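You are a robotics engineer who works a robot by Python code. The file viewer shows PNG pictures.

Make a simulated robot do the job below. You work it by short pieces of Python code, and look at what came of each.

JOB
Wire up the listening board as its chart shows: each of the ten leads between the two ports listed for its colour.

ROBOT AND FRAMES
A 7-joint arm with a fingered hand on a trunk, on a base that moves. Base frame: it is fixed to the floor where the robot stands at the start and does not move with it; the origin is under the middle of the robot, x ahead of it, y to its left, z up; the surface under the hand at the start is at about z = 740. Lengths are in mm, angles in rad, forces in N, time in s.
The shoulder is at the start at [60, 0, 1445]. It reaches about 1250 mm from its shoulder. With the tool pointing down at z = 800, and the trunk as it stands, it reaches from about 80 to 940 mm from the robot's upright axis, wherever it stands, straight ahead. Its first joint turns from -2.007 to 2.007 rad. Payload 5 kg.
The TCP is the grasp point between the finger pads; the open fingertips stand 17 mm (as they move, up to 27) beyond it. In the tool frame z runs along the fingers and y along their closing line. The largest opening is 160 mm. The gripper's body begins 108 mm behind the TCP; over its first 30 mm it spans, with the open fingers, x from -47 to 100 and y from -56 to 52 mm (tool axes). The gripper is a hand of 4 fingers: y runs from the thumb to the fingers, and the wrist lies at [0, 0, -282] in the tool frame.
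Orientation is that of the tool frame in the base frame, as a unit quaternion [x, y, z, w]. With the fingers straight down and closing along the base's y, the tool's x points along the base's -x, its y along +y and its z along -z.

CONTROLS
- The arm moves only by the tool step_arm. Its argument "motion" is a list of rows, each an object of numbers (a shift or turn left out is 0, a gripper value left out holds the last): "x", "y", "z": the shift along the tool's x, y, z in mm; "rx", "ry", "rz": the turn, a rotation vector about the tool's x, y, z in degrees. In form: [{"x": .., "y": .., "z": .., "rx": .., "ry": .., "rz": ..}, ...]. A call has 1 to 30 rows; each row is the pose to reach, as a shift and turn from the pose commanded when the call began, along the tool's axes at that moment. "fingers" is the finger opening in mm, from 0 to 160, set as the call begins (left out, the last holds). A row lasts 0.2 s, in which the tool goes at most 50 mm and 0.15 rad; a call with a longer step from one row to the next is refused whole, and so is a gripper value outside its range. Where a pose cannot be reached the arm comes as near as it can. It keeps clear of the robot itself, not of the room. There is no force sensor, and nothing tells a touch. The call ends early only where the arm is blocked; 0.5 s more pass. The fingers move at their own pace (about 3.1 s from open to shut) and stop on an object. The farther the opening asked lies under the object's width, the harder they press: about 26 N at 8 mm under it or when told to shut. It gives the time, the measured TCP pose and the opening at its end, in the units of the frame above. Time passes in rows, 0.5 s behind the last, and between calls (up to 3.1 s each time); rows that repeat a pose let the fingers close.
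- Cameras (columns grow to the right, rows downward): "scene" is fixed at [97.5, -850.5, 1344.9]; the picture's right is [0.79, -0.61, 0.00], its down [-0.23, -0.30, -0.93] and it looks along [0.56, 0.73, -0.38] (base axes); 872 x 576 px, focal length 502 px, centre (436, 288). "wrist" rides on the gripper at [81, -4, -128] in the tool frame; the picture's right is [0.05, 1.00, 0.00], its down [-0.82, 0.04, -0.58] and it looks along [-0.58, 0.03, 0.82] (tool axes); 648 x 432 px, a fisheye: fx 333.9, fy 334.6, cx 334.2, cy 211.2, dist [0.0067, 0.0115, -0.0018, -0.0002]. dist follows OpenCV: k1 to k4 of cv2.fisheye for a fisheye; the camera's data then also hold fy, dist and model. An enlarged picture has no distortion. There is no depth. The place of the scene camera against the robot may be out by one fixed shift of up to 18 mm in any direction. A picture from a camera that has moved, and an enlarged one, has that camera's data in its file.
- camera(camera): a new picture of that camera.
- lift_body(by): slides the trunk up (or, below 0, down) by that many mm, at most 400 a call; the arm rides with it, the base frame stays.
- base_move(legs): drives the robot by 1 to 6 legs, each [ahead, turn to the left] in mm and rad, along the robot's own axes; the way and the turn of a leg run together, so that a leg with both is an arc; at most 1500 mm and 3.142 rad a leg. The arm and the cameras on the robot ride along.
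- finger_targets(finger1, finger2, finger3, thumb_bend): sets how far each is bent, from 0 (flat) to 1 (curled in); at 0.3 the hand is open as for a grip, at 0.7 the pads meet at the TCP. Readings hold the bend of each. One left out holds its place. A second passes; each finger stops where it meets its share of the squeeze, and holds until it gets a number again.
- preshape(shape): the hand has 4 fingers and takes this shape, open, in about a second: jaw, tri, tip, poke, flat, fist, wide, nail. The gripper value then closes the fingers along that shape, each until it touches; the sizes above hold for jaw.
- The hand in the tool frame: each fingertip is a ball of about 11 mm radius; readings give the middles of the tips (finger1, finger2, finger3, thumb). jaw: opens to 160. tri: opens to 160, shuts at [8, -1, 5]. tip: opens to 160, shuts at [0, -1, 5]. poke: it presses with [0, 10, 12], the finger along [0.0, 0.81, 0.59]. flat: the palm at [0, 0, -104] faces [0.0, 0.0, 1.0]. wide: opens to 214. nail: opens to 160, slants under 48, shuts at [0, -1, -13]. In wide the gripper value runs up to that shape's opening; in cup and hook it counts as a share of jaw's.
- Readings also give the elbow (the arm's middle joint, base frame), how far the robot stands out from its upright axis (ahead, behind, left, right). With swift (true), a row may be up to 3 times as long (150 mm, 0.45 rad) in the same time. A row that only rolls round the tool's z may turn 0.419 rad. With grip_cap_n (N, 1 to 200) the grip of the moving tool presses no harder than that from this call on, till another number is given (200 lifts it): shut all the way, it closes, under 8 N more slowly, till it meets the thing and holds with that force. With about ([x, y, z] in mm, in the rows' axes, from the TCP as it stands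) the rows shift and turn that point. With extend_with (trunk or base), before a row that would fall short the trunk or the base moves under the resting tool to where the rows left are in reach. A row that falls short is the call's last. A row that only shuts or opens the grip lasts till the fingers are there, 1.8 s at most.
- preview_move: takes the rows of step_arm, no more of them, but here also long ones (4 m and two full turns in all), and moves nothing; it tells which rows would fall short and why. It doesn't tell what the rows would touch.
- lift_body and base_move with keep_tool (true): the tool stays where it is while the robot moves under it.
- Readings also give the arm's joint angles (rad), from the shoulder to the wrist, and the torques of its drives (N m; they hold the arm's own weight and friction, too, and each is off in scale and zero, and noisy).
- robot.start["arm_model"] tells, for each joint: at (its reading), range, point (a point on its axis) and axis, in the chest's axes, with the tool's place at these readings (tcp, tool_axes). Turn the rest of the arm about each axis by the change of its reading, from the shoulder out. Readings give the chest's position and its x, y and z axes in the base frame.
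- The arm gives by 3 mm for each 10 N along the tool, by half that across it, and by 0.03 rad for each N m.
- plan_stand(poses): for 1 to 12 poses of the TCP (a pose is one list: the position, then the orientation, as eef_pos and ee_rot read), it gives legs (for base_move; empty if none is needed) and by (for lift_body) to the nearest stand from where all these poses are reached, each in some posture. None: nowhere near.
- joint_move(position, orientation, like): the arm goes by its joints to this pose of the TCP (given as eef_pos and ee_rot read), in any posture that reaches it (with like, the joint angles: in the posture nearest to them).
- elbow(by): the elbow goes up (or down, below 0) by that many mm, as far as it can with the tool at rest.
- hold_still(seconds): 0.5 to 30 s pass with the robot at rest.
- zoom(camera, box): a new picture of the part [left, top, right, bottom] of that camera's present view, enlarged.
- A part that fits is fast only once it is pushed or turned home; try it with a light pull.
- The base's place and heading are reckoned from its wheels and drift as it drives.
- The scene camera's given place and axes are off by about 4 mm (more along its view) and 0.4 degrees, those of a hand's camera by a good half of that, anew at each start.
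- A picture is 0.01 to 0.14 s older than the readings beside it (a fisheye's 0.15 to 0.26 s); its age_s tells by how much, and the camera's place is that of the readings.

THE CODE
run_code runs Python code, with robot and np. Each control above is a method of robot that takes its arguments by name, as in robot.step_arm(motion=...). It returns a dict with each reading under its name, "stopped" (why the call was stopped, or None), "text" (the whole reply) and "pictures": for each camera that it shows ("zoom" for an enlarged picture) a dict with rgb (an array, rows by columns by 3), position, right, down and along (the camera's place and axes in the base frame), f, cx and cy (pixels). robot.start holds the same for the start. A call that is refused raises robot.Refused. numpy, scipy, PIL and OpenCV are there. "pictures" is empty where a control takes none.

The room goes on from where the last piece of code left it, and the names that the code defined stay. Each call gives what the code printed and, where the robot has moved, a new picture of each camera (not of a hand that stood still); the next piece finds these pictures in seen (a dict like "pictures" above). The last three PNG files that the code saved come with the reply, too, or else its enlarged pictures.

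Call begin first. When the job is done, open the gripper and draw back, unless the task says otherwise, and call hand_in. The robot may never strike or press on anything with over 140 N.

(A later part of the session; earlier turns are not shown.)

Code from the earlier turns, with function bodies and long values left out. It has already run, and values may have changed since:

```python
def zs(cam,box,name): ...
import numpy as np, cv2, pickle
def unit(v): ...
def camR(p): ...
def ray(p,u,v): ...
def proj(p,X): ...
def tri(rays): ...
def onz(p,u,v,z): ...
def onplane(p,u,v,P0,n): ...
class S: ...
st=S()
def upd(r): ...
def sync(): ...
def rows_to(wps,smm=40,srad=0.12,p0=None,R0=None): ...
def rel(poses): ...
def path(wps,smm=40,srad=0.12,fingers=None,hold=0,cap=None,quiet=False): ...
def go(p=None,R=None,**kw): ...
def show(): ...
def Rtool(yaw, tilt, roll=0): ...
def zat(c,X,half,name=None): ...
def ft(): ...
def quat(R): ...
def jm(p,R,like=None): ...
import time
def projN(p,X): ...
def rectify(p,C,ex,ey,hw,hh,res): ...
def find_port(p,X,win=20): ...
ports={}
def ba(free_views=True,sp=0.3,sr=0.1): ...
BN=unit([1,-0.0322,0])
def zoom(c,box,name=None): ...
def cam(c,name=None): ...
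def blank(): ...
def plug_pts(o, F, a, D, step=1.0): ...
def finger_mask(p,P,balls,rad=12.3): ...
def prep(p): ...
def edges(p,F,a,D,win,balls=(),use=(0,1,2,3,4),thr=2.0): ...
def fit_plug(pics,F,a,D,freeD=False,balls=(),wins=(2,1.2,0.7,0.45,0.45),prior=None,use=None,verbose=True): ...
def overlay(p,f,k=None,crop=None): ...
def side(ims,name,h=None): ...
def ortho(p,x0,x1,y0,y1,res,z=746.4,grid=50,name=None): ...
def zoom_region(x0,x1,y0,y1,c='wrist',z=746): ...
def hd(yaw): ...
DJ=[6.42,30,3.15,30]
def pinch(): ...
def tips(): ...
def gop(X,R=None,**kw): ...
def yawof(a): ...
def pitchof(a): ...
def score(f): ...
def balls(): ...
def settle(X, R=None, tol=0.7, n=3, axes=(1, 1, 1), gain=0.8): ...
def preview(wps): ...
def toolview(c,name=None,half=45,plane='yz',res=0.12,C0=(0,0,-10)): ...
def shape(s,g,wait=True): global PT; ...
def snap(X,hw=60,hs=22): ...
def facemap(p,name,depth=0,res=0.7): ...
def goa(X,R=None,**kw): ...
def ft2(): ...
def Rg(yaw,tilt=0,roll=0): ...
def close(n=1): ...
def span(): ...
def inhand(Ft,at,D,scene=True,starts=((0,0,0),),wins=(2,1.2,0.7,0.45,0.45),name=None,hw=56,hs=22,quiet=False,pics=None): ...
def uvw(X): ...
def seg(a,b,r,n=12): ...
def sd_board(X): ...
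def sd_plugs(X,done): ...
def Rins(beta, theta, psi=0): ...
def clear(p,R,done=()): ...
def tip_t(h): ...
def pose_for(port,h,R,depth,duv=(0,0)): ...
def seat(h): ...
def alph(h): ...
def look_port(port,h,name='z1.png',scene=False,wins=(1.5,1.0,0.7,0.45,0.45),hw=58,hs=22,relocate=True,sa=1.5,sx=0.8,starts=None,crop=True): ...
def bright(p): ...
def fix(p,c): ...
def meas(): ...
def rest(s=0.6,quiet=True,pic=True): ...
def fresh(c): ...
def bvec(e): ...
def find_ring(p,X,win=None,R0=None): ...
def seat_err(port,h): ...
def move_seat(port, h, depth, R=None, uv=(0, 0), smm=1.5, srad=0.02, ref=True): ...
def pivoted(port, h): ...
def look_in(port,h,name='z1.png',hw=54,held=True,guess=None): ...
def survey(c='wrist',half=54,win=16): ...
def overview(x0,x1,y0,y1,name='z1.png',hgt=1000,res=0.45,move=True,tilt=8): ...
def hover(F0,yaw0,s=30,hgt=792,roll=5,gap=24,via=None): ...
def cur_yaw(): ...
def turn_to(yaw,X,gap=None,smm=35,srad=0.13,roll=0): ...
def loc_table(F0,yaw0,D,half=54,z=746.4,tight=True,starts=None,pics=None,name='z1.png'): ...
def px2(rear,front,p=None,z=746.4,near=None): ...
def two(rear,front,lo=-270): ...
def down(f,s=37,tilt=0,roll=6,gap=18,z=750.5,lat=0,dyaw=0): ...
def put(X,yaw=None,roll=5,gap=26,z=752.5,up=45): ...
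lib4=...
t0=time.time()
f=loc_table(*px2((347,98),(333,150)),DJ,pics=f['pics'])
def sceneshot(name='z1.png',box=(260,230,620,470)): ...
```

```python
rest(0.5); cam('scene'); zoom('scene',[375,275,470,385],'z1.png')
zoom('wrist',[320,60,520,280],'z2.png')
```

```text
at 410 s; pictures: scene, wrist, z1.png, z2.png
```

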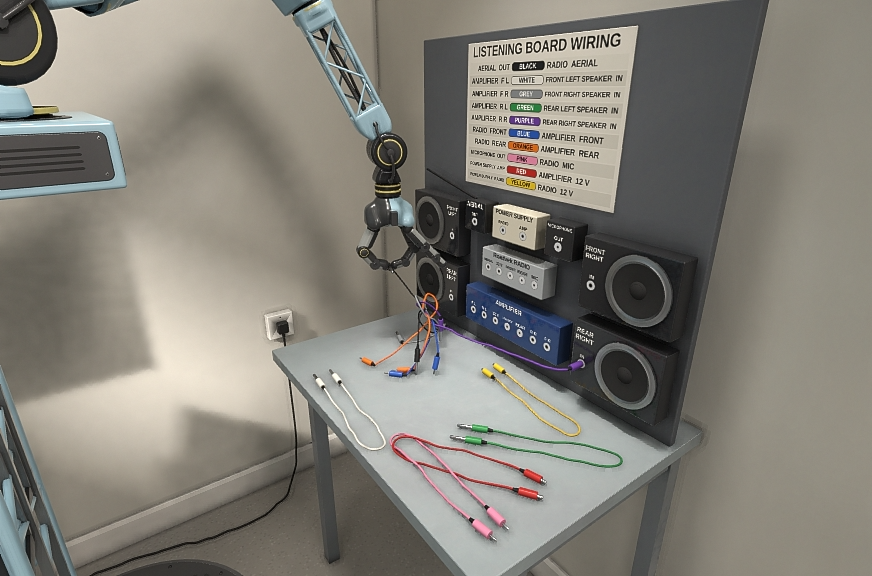

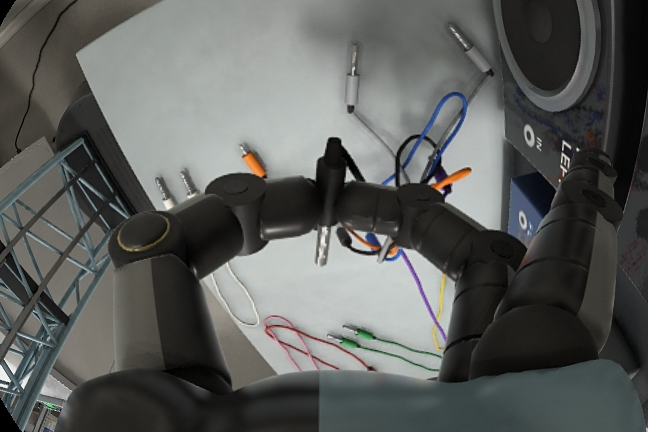

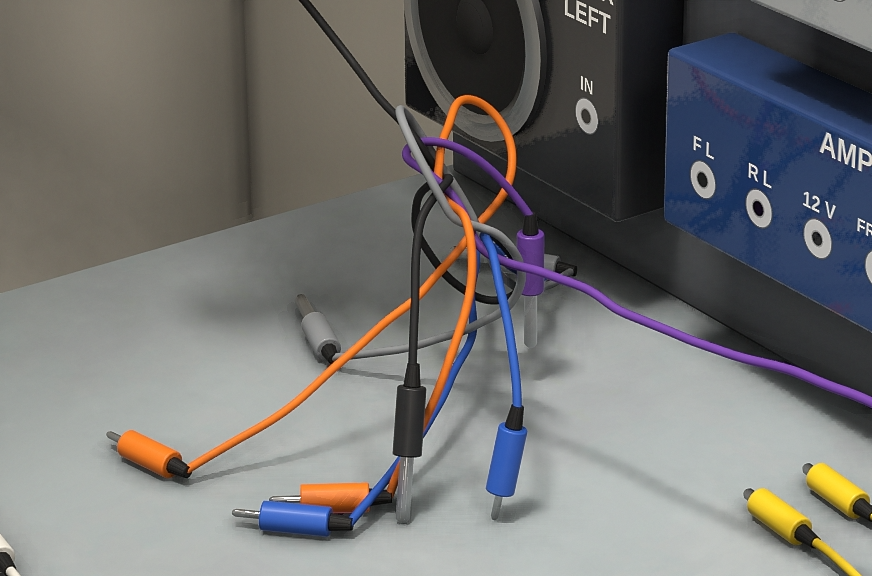

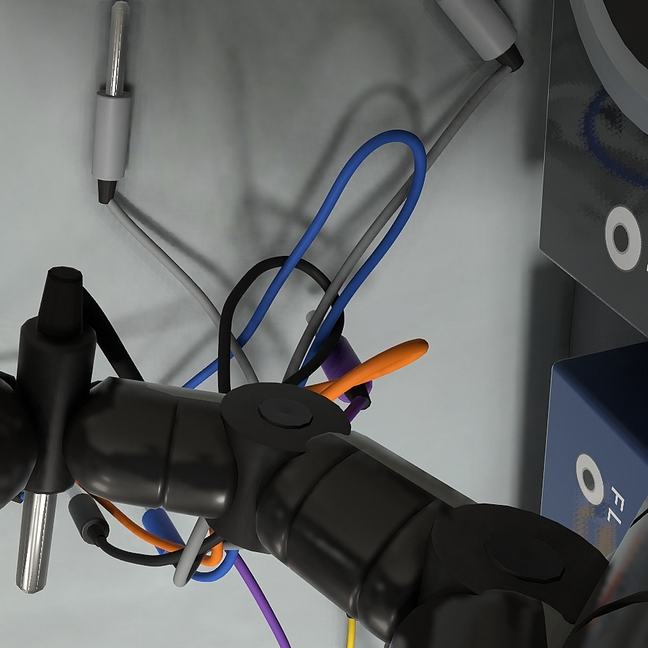

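```python
def tq(): print(st.last['joint torques'],'defl',meas()[0]-st.p,'span',span())
turn_to(-110,[640,130,1020],smm=12); rest(0.8); tq(); sceneshot('z1.png',(280,170,620,400))
turn_to(-110,[610,160,1100],smm=10); rest(0.8); tq(); sceneshot('z2.png',(280,170,620,400))
```

```text
[-1.09, -39.63, -3.01, -7.02, -0.1, 0.13, -0.24] defl [ 0.68 -1.53 -0.54] span 26.7
[-1.99, -36.52, -2.95, -7.32, 0.08, 0.24, -0.22] defl [ 1.34 -1.39 -1.25] span 26.7
at 417 s; pictures: scene, wrist, z1.png, z2.png
```

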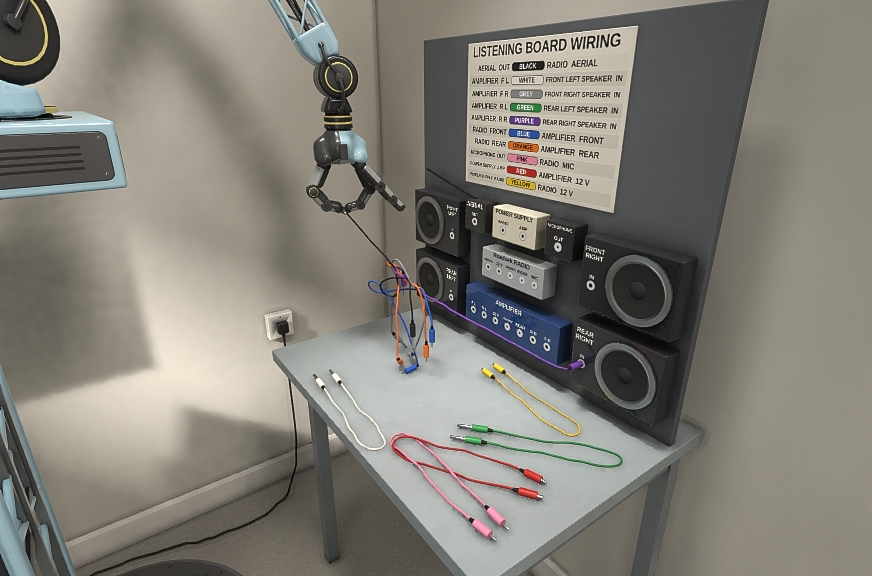

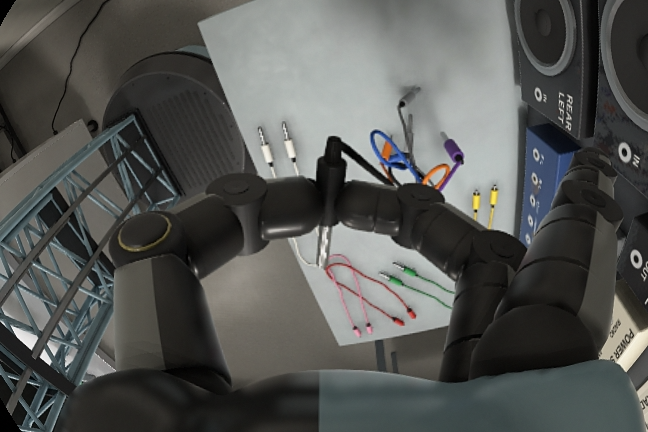

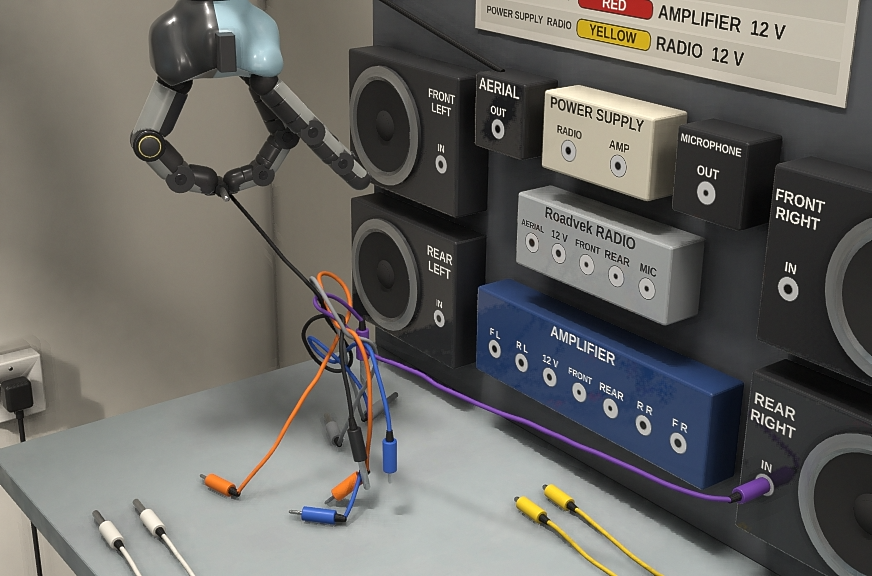

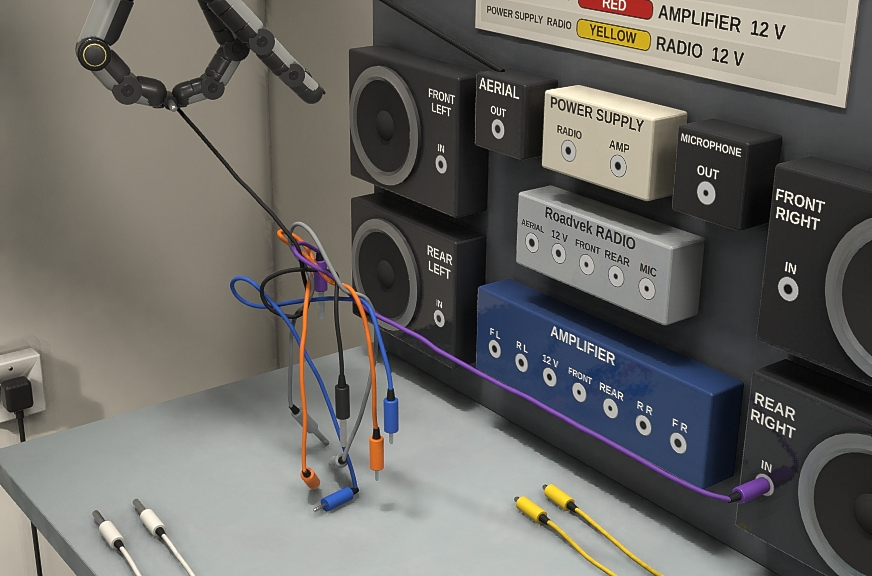

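```python
turn_to(-110,[600,180,1150],smm=8); rest(0.8); tq(); sceneshot('z1.png',(300,170,560,380))
turn_to(-110,[595,190,1190],smm=8); rest(0.8); tq(); sceneshot('z2.png',(300,170,560,380))
```

```text
[-1.41, -34.45, -2.47, -8.16, -0.05, 0.11, -0.22] defl [-1.14  0.36 -2.76] span 26.7
[-2.52, -33.44, -2.77, -9.41, -0.04, 0.11, -0.24] defl [ 0.19  0.74 -2.62] span 26.7
at 426 s; pictures: scene, wrist, z1.png, z2.png
```

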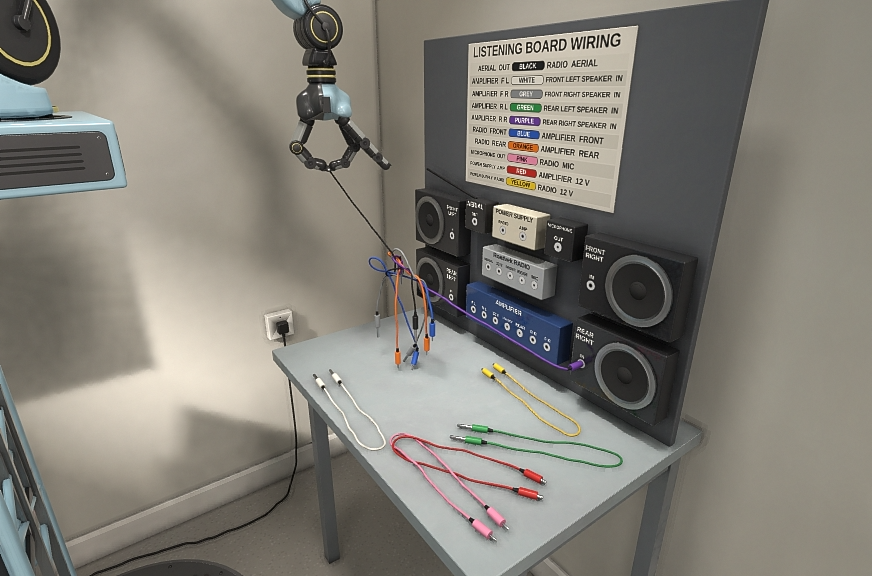

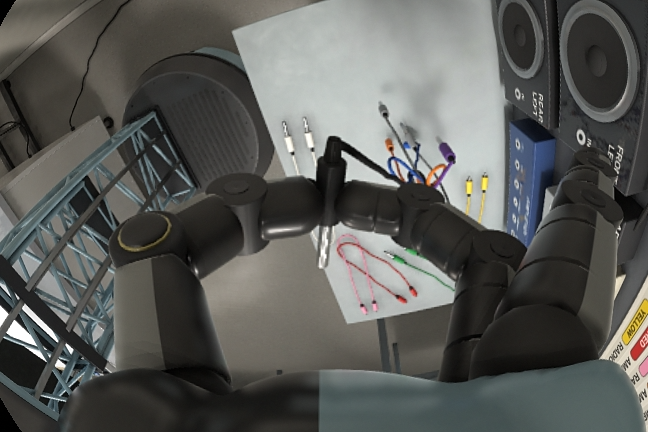

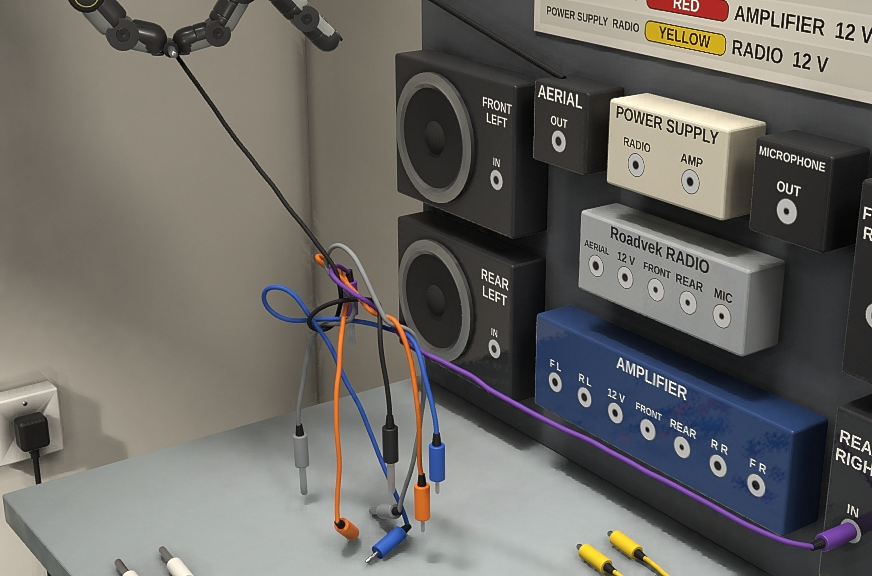

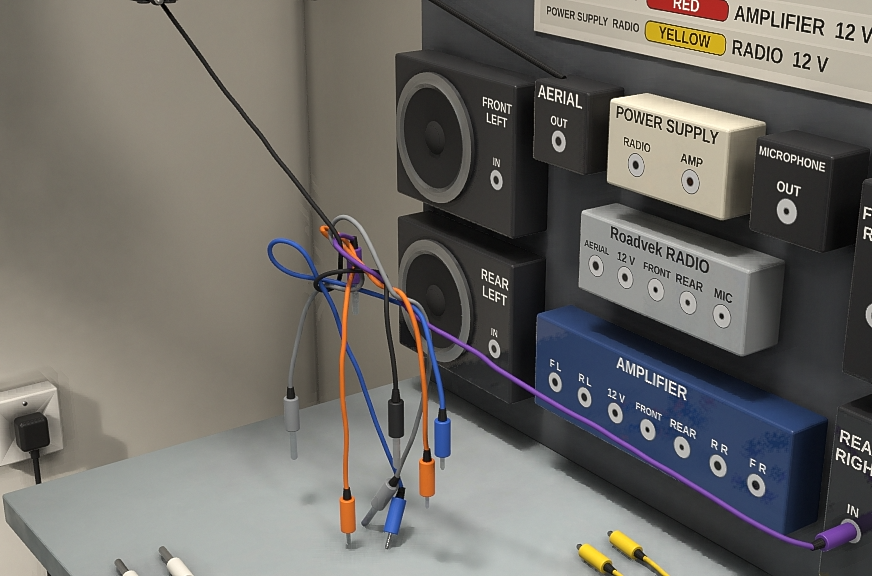

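```python
d_=unit([-0.25,0.55,0.8])
for i in range(2):
    go(st.p+d_*28,smm=7,quiet=True); rest(0.6); tq()
sceneshot('z1.png',(350,205,450,290))
go(st.p+d_*28,smm=7,quiet=True); rest(0.6); tq()
sceneshot('z2.png',(350,200,450,285))
```

```text
[-2.06, -31.6, -2.66, -10.13, 0.07, 0.17, -0.27] defl [-1.62 -0.72 -1.49] span 26.7
[-2.04, -30.75, -3.19, -10.64, 0.2, 0.12, -0.31] defl [-0.06 -0.87 -2.89] span 26.7
[-1.76, -30.38, -1.6, -11.62, 0.23, 0.18, -0.36] defl [ 0.32 -2.11 -1.19] span 26.7
at 431 s; pictures: scene, wrist, z1.png, z2.png
```

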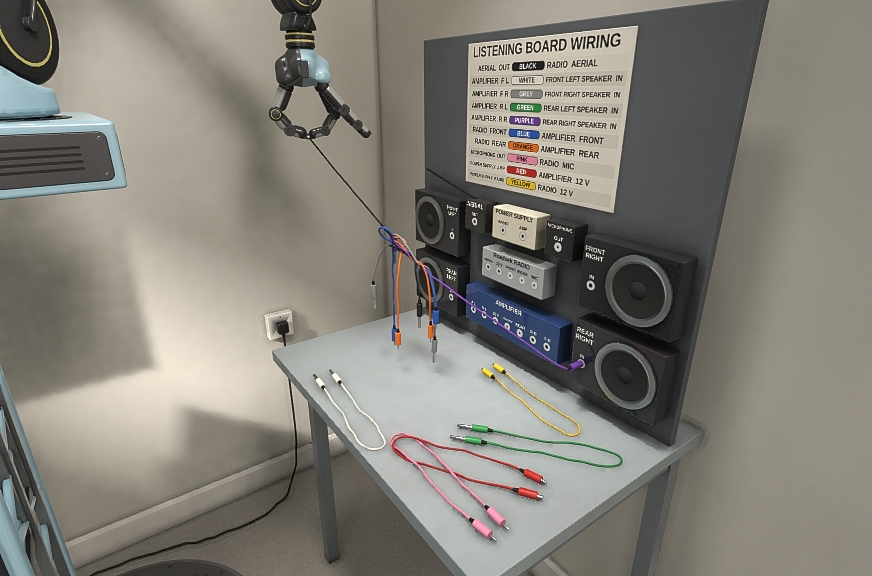

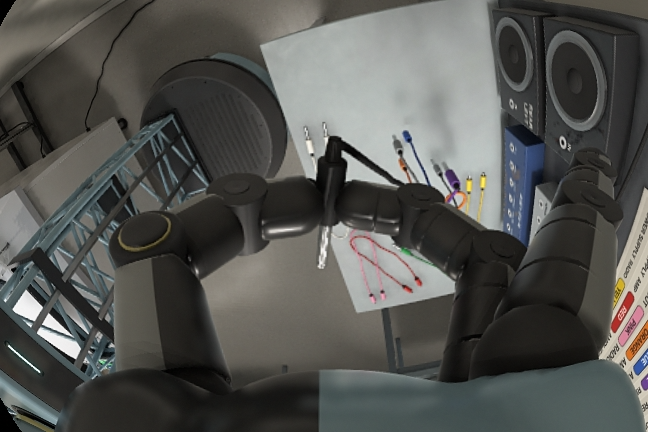

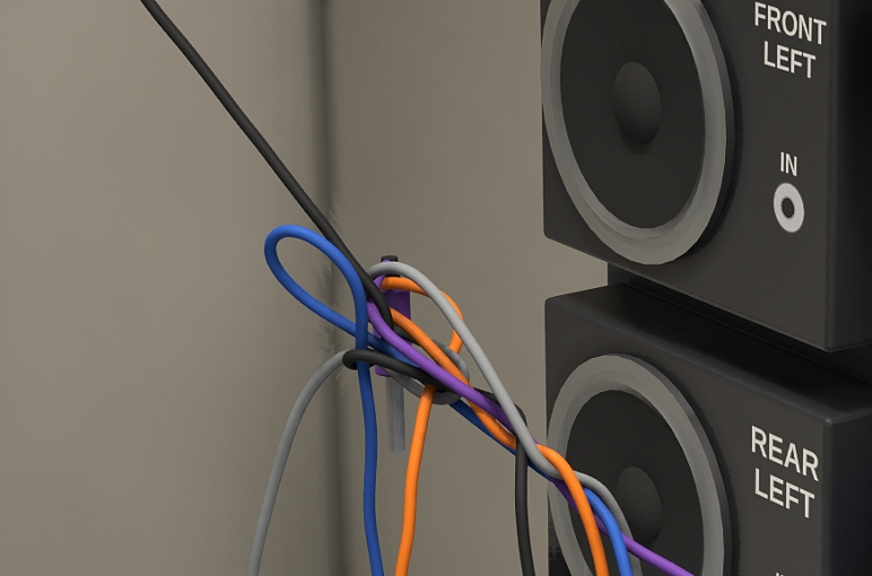

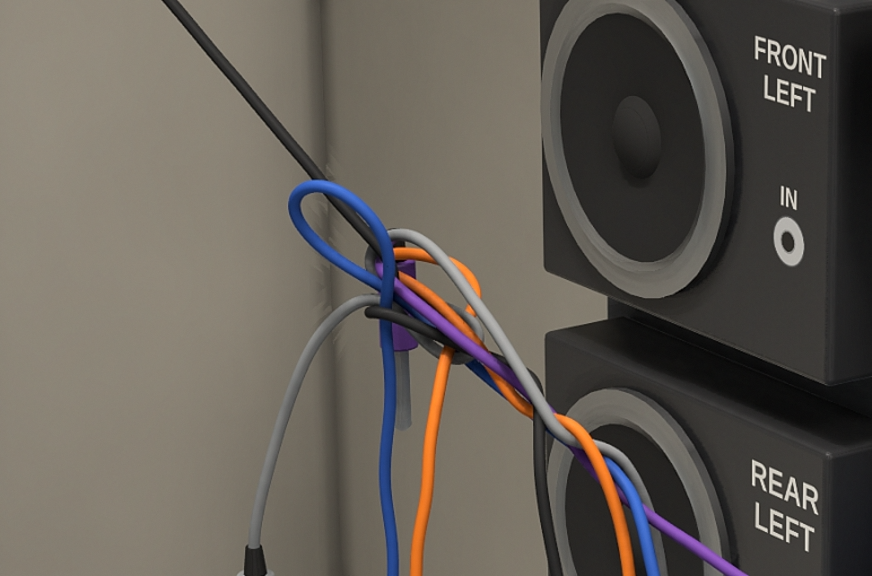

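```python
for i in range(3):
    go(st.p+d_*20,smm=5,quiet=True); rest(0.6); tq()
    if st.last['joint torques'][4]>0.9 or np.linalg.norm(meas()[0]-st.p)>6: break
sceneshot('z1.png',(320,170,460,290))
```

```text
[-4.04, -30.7, -1.26, -12.35, 0.59, 0.27, -0.26] defl [ 0.09 -2.64 -1.92] span 27.8
[-3.81, -29.76, -1.03, -12.51, 0.68, 0.2, -0.31] defl [ 0.77 -2.02 -3.03] span 27.8
[-4.12, -30.13, -0.69, -12.92, 0.81, 0.22, -0.32] defl [ 0.51 -3.02 -2.16] span 27.8
at 437 s; pictures: scene, wrist, z1.png
```

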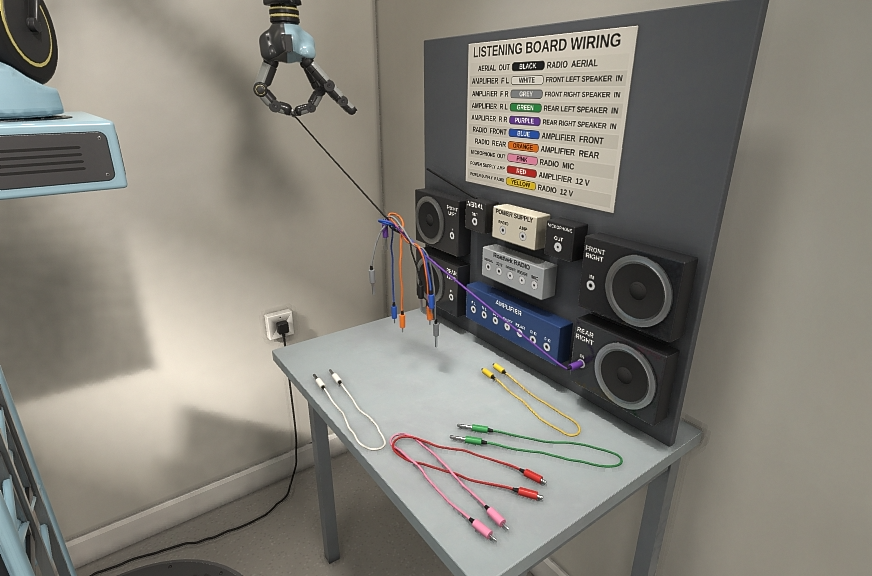

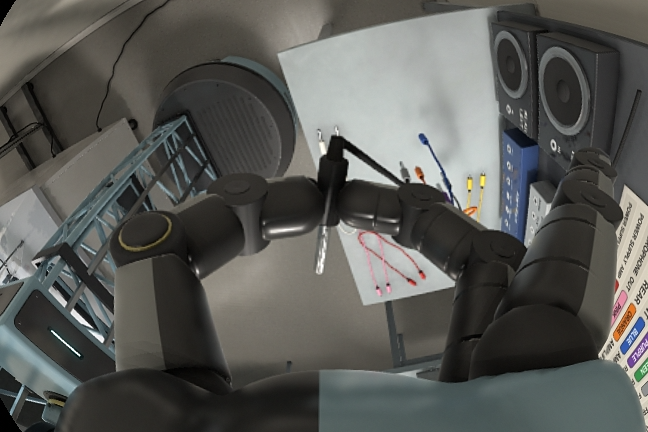

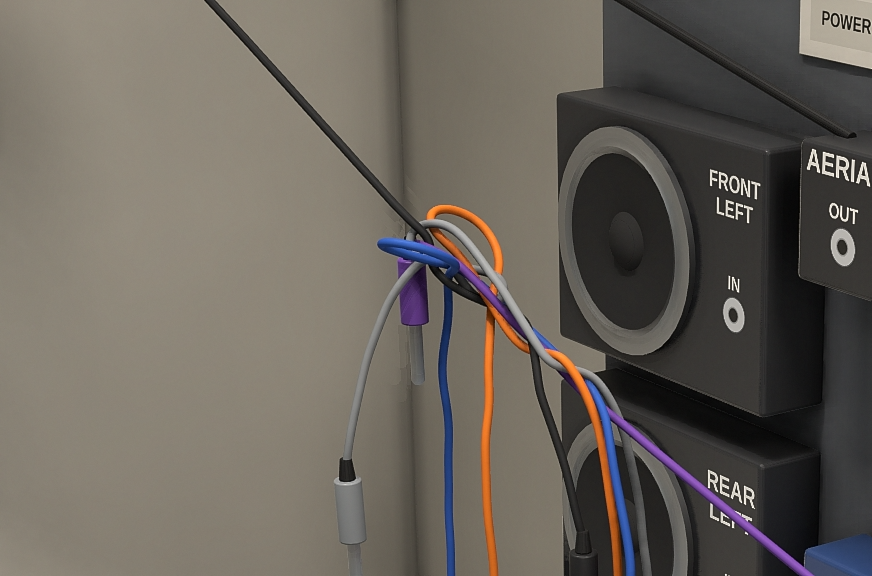

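```python
d_=unit([-0.15,0.25,0.9])
for i in range(4):
    go(st.p+d_*20,smm=5,quiet=True); rest(0.5); tq()
    if st.last['joint torques'][4]>1.4 or np.linalg.norm(meas()[0]-st.p)>7: break
print(pinch()); sceneshot('z1.png',(320,150,460,270))
```

```text
[-3.23, -28.42, -1.4, -14.12, 0.53, 0.01, -0.33] defl [ 0.87 -2.08 -2.12] span 27.8
[-2.58, -27.04, -1.64, -13.07, 0.41, -0.14, -0.26] defl [ 1.02  0.26 -1.24] span 27.8
[-2.3, -26.25, -1.99, -13.51, 0.36, -0.04, -0.27] defl [ 0.19  0.39 -1.43] span 27.8
[-2.18, -26.43, -1.46, -14.1, 0.3, -0.08, -0.35] defl [ 0.51 -0.64 -0.8 ] span 27.8
[ 546.92  289.52 1380.22]
at 447 s; pictures: scene, wrist, z1.png
```

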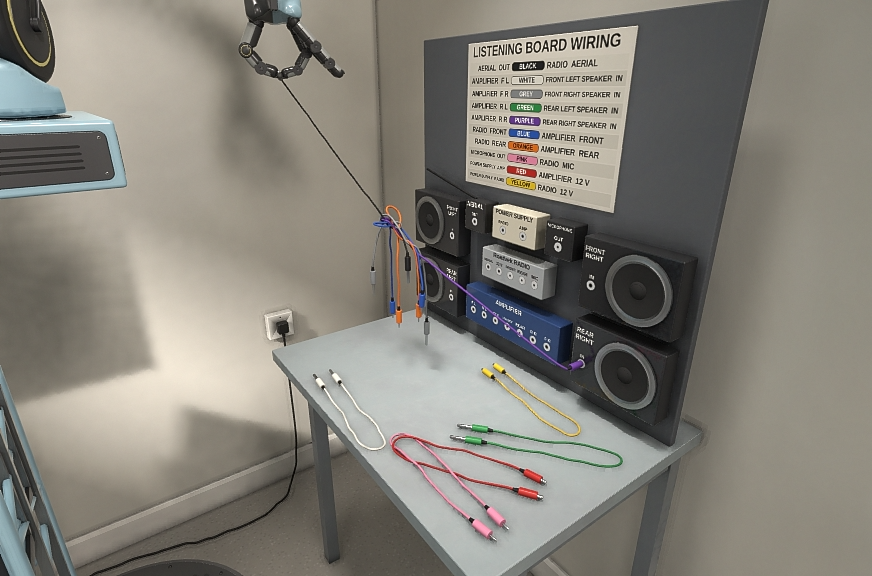

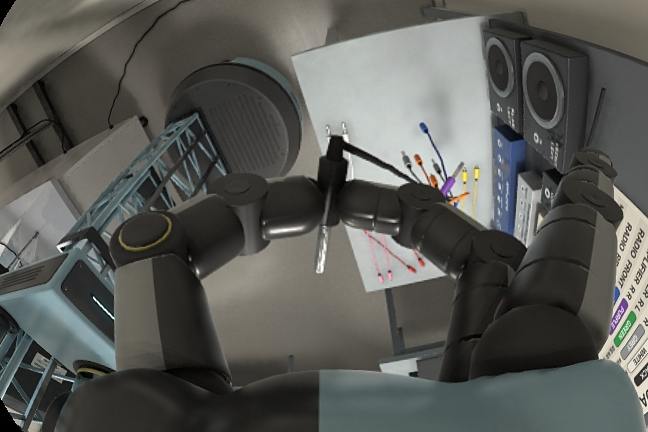

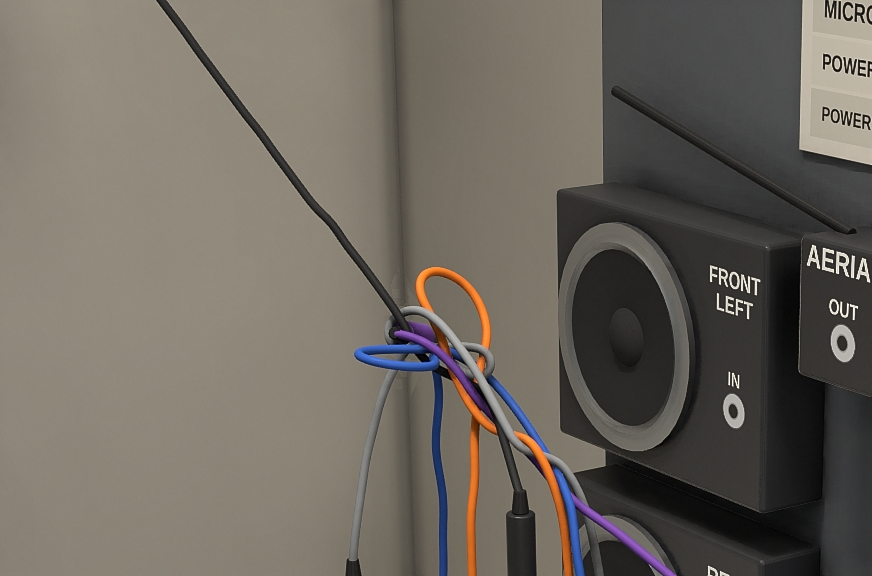

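```python
d_=unit([-0.1,0.55,0.75])
for i in range(4):
    go(st.p+d_*20,smm=5,quiet=True); rest(0.5); tq()
    if st.last['joint torques'][4]>1.4 or np.linalg.norm(meas()[0]-st.p)>7: break
print(pinch()); sceneshot('z1.png',(320,150,460,270))
```

```text
[-2.36, -25.77, -1.72, -14.29, 0.24, -0.1, -0.22] defl [-0.37 -0.43 -3.48] span 27.8
[-2.14, -26.86, -0.95, -15.73, 0.49, -0.14, -0.32] defl [ 1.4  -1.71 -4.18] span 27.8
[-2.17, -25.06, -0.97, -15.19, 0.44, -0.22, -0.3] defl [ 1.34 -1.38 -3.36] span 27.8
[-2.54, -26.25, -0.75, -16.45, 0.91, -0.19, -0.34] defl [ 1.37 -1.02 -2.26] span 27.8
[ 539.23  336.2  1442.9 ]
at 454 s; pictures: scene, wrist, z1.png
```

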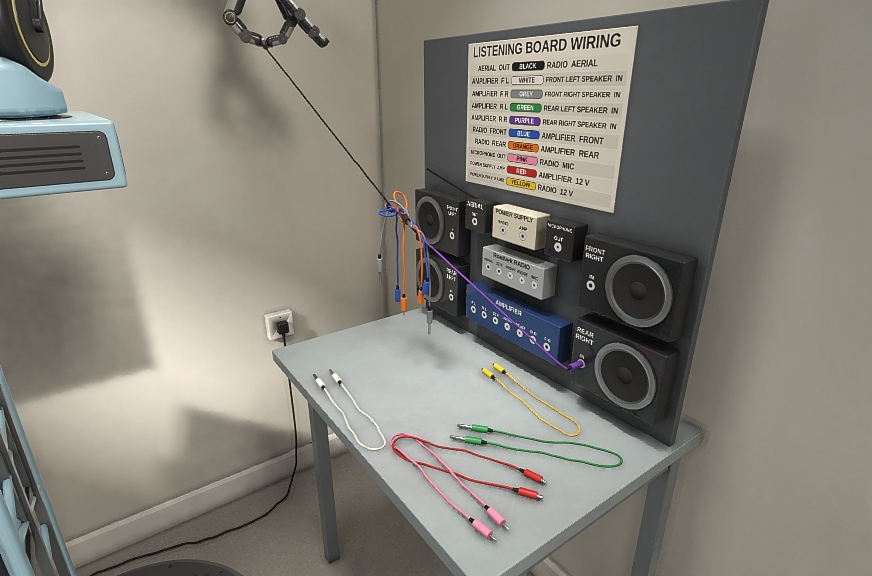

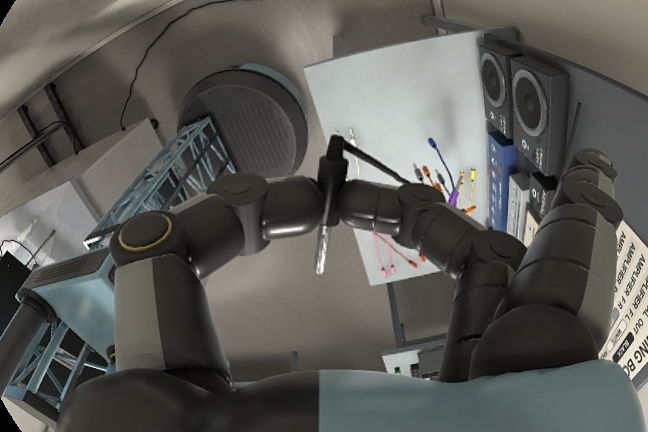

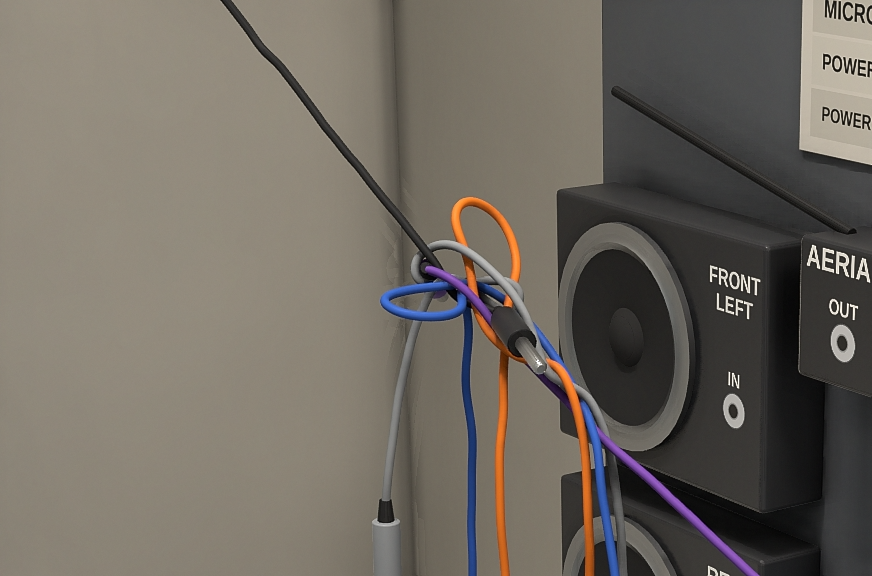

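```python
BE=np.array([27,-1.2,-6.1]); E0=st.p+st.R@BE-d_*12
w=[(E0-Rg(y,t)@BE,Rg(y,t)) for y,t in [(-110,0),(-140,10),(-175,25),(-210,38)]]
print(preview(w))
path(w,smm=10,srad=0.1); rest(0.6); tq()
for i in range(3):
    go(st.p+d_*8,smm=4,quiet=True); rest(0.5); tq()
    if np.linalg.norm(meas()[0]-st.p)>7: break
print(pinch()); sceneshot('z1.png',(350,170,450,260))
```

```text
every row is in reach
fingertips at the last pose, as now bent (base frame): [[492.0, 243.0, 1434.0], [526.0, 353.0, 1450.0], [451.0, 269.0, 1469.0], [542.0, 376.0, 1453.0]]
t 459.4 pos [ 527.2  366.6 1441.1] err [ 1.77 -0.61 -0.36] rot err deg [ 0.15  0.03 -0.2 ] gap 128.2 q [-1.07, 0.613, -0.934, 1.635, 0.853, 1.749, 2.066]
[-1.88, -34.72, -5.52, -12.61, 1.27, 1.8, -0.29] defl [ 0.89 -1.18 -1.06] span 27.8
[-2.54, -34.48, -4.72, -12.28, 1.29, 2.09, -0.27] defl [ 0.39 -1.27 -2.02] span 27.8
[-3.59, -34.78, -4.75, -13.32, 1.83, 2.11, -0.21] defl [ 2.29 -2.4  -2.4 ] span 27.8
[-4.7, -34.68, -4.53, -13.39, 2.0, 2.15, -0.22] defl [ 1.23 -2.43 -3.31] span 27.0
[ 530.75  375.6  1466.83]
at 464 s; pictures: scene, wrist, z1.png
```

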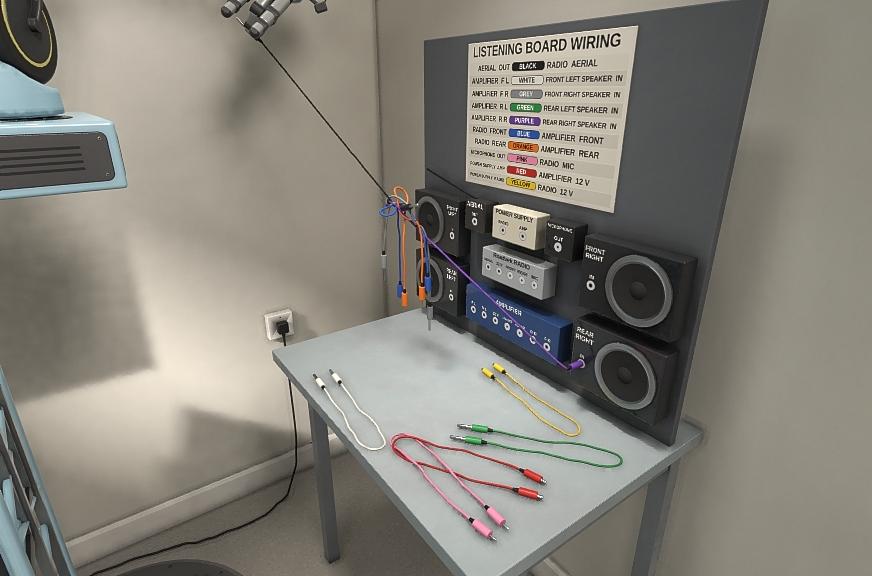

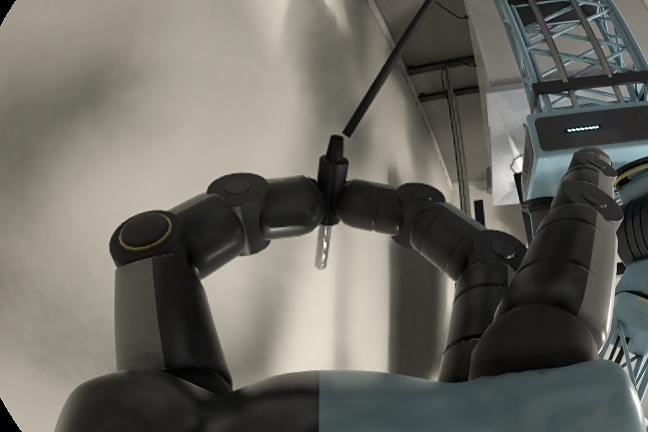

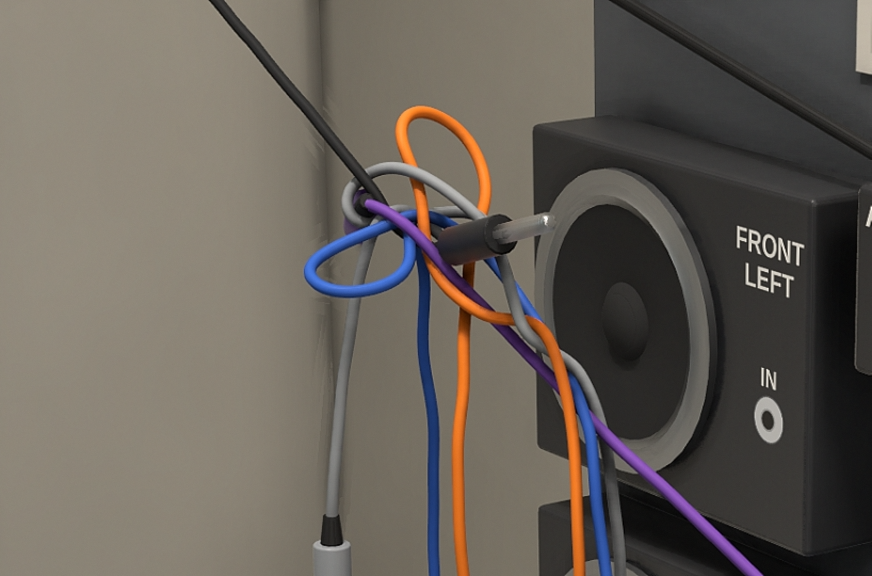

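```python
for i in range(4):
    go(st.p+d_*6,smm=3,quiet=True); rest(0.5); tq()
    if st.last['joint torques'][0]<-6.5 or st.last['joint torques'][0]>-1.5: break
print(pinch()); sceneshot('z1.png',(360,170,440,240))
```

```text
[-4.67, -35.07, -4.32, -14.36, 2.07, 2.33, -0.24] defl [ 0.45 -1.72 -3.43] span 27.0
[-4.52, -35.6, -4.87, -13.15, 1.91, 2.22, -0.26] defl [ 0.36 -1.98 -2.39] span 27.0
[-3.86, -34.68, -4.16, -14.76, 1.79, 2.16, -0.27] defl [ 0.95 -1.57 -2.56] span 27.0
[-3.96, -35.01, -4.28, -14.71, 2.02, 2.24, -0.22] defl [ 1.33 -3.43 -2.17] span 27.0
[ 528.3   388.71 1487.2 ]
at 470 s; pictures: scene, wrist, z1.png
```

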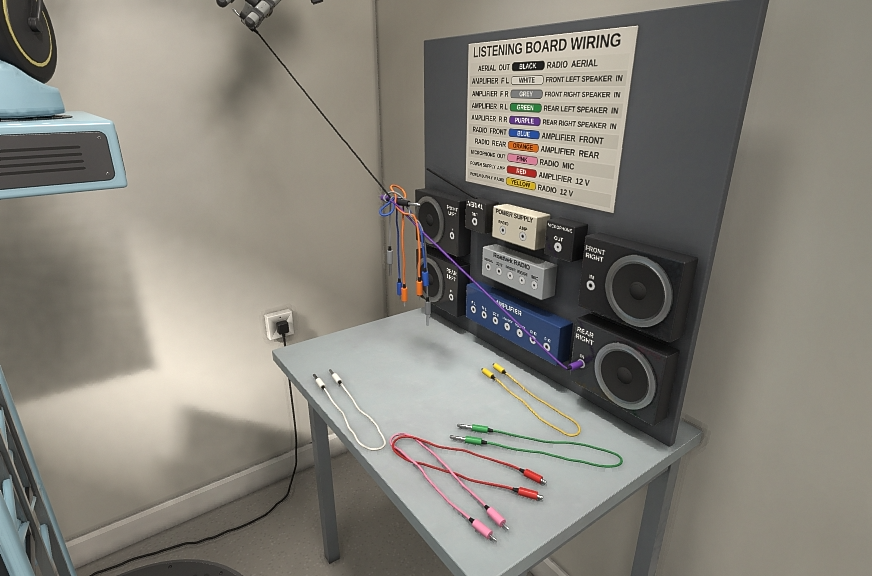

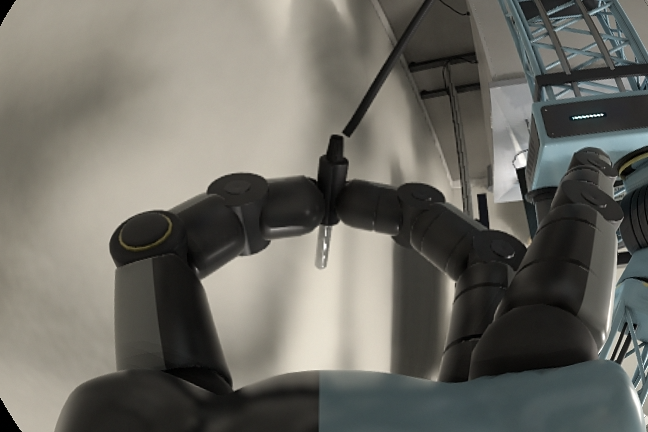

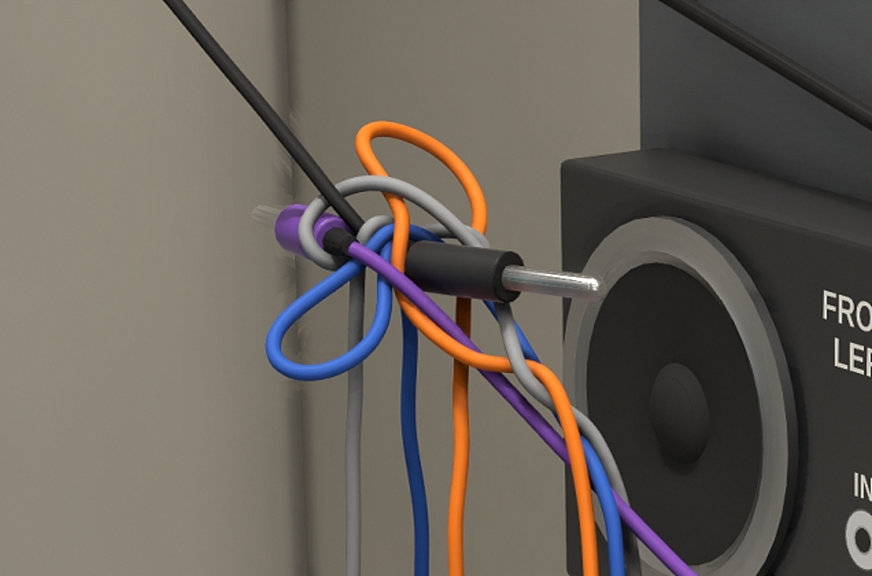

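```python
go(st.p-d_*40,smm=10,quiet=True)
def gob(E,R,**kw): return path([(np.array(E,float)-R@BE,R)],**kw)
gob([540,280,1250],Rg(-210,30),smm=14,quiet=True)
gob([530,330,1000],Rg(-215,15),smm=14,quiet=True); rest(0.6); sceneshot('z1.png',(260,230,620,470))
gob([480,400,810],Rg(-225,0),smm=14); rest(0.6); tq(); sceneshot('z2.png',(260,230,620,470))
```

```text
t 485.1 pos [460.5 419.6 803.7] err [ 0.44  1.36 -0.2 ] rot err deg [ 0.06 -0.15  0.33] gap 128.4 q [-1.302, 1.377, -0.579, 1.798, 1.569, 0.567, 1.96]
[-1.13, -40.15, -8.52, -0.27, -0.25, -0.02, -0.26] defl [-0.09  0.98 -1.07] span 28.0
at 486 s; pictures: scene, wrist, z1.png, z2.png
```

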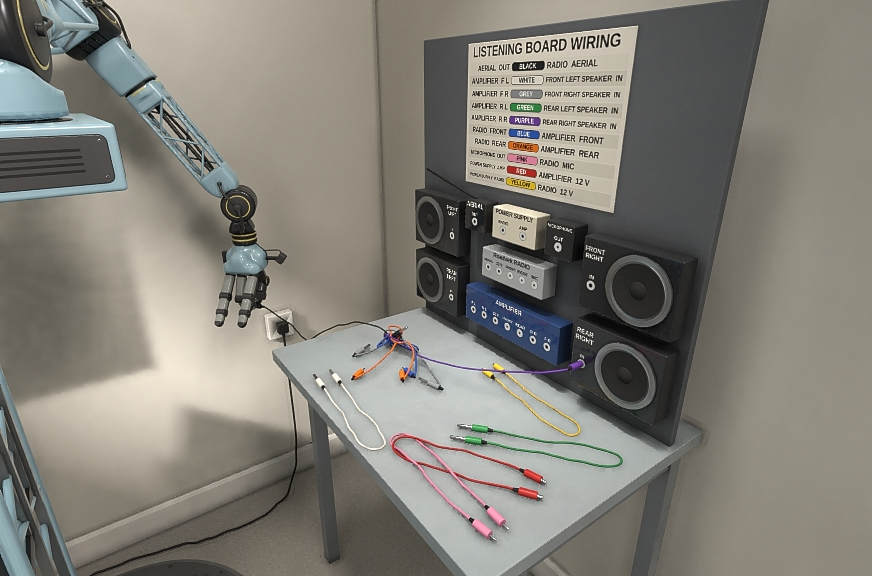

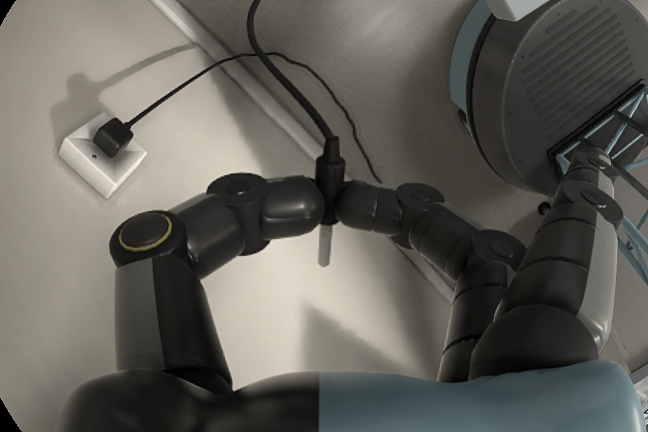

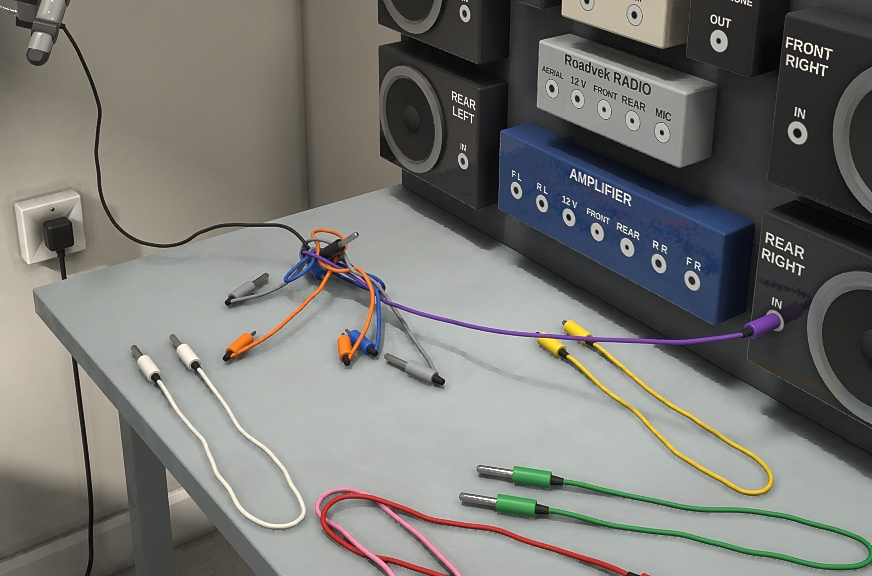

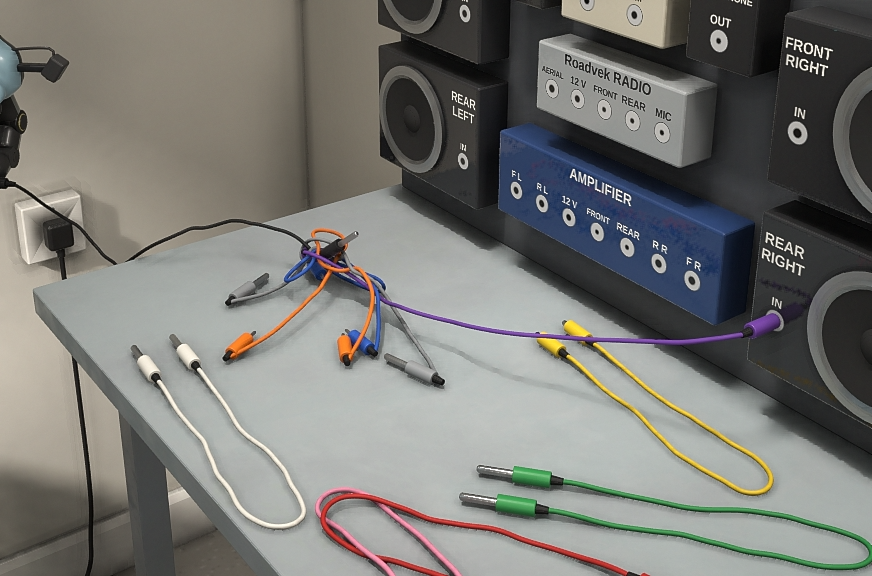

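```python
A_=ports['sRR']-BN*40; d2=unit([-0.48,0.876,-0.05])
gob(A_+d2*900,Rg(-228,0),smm=12,quiet=True); gob(A_+d2*950,Rg(-228,0),smm=7,quiet=True); rest(0.5); tq(); print(st.last['joint angles'],st.last['elbow'])
for i in range(4):
    go(st.p+d2*9,smm=3,quiet=True); rest(0.5); tq()
    if st.last['joint torques'][0]<-6.5: break
sceneshot('z1.png',(290,280,450,400))
```

```text
[-1.61, -42.56, -6.14, -0.63, -0.07, 0.25, -0.36] defl [-0.8  -0.83 -0.64] span 28.0
[-1.506, 1.37, -0.492, 1.773, 1.527, 0.48, 2.285] [113.4, 496.4, 1480.5]
[-1.17, -42.77, -6.1, -1.81, -0.2, 0.3, -0.19] defl [ 0.31 -1.15 -1.09] span 28.0
[-1.92, -43.11, -6.65, -2.17, -0.09, 0.34, -0.24] defl [ 1.19 -1.89  0.29] span 28.0
[-2.22, -44.25, -5.86, -3.42, 0.22, 0.63, -0.36] defl [ 0.76 -2.18 -0.65] span 28.0
[-3.88, -45.21, -4.42, -4.44, 0.42, 0.81, -0.19] defl [ 0.63 -2.43 -1.99] span 28.0
at 497 s; pictures: scene, wrist, z1.png
```

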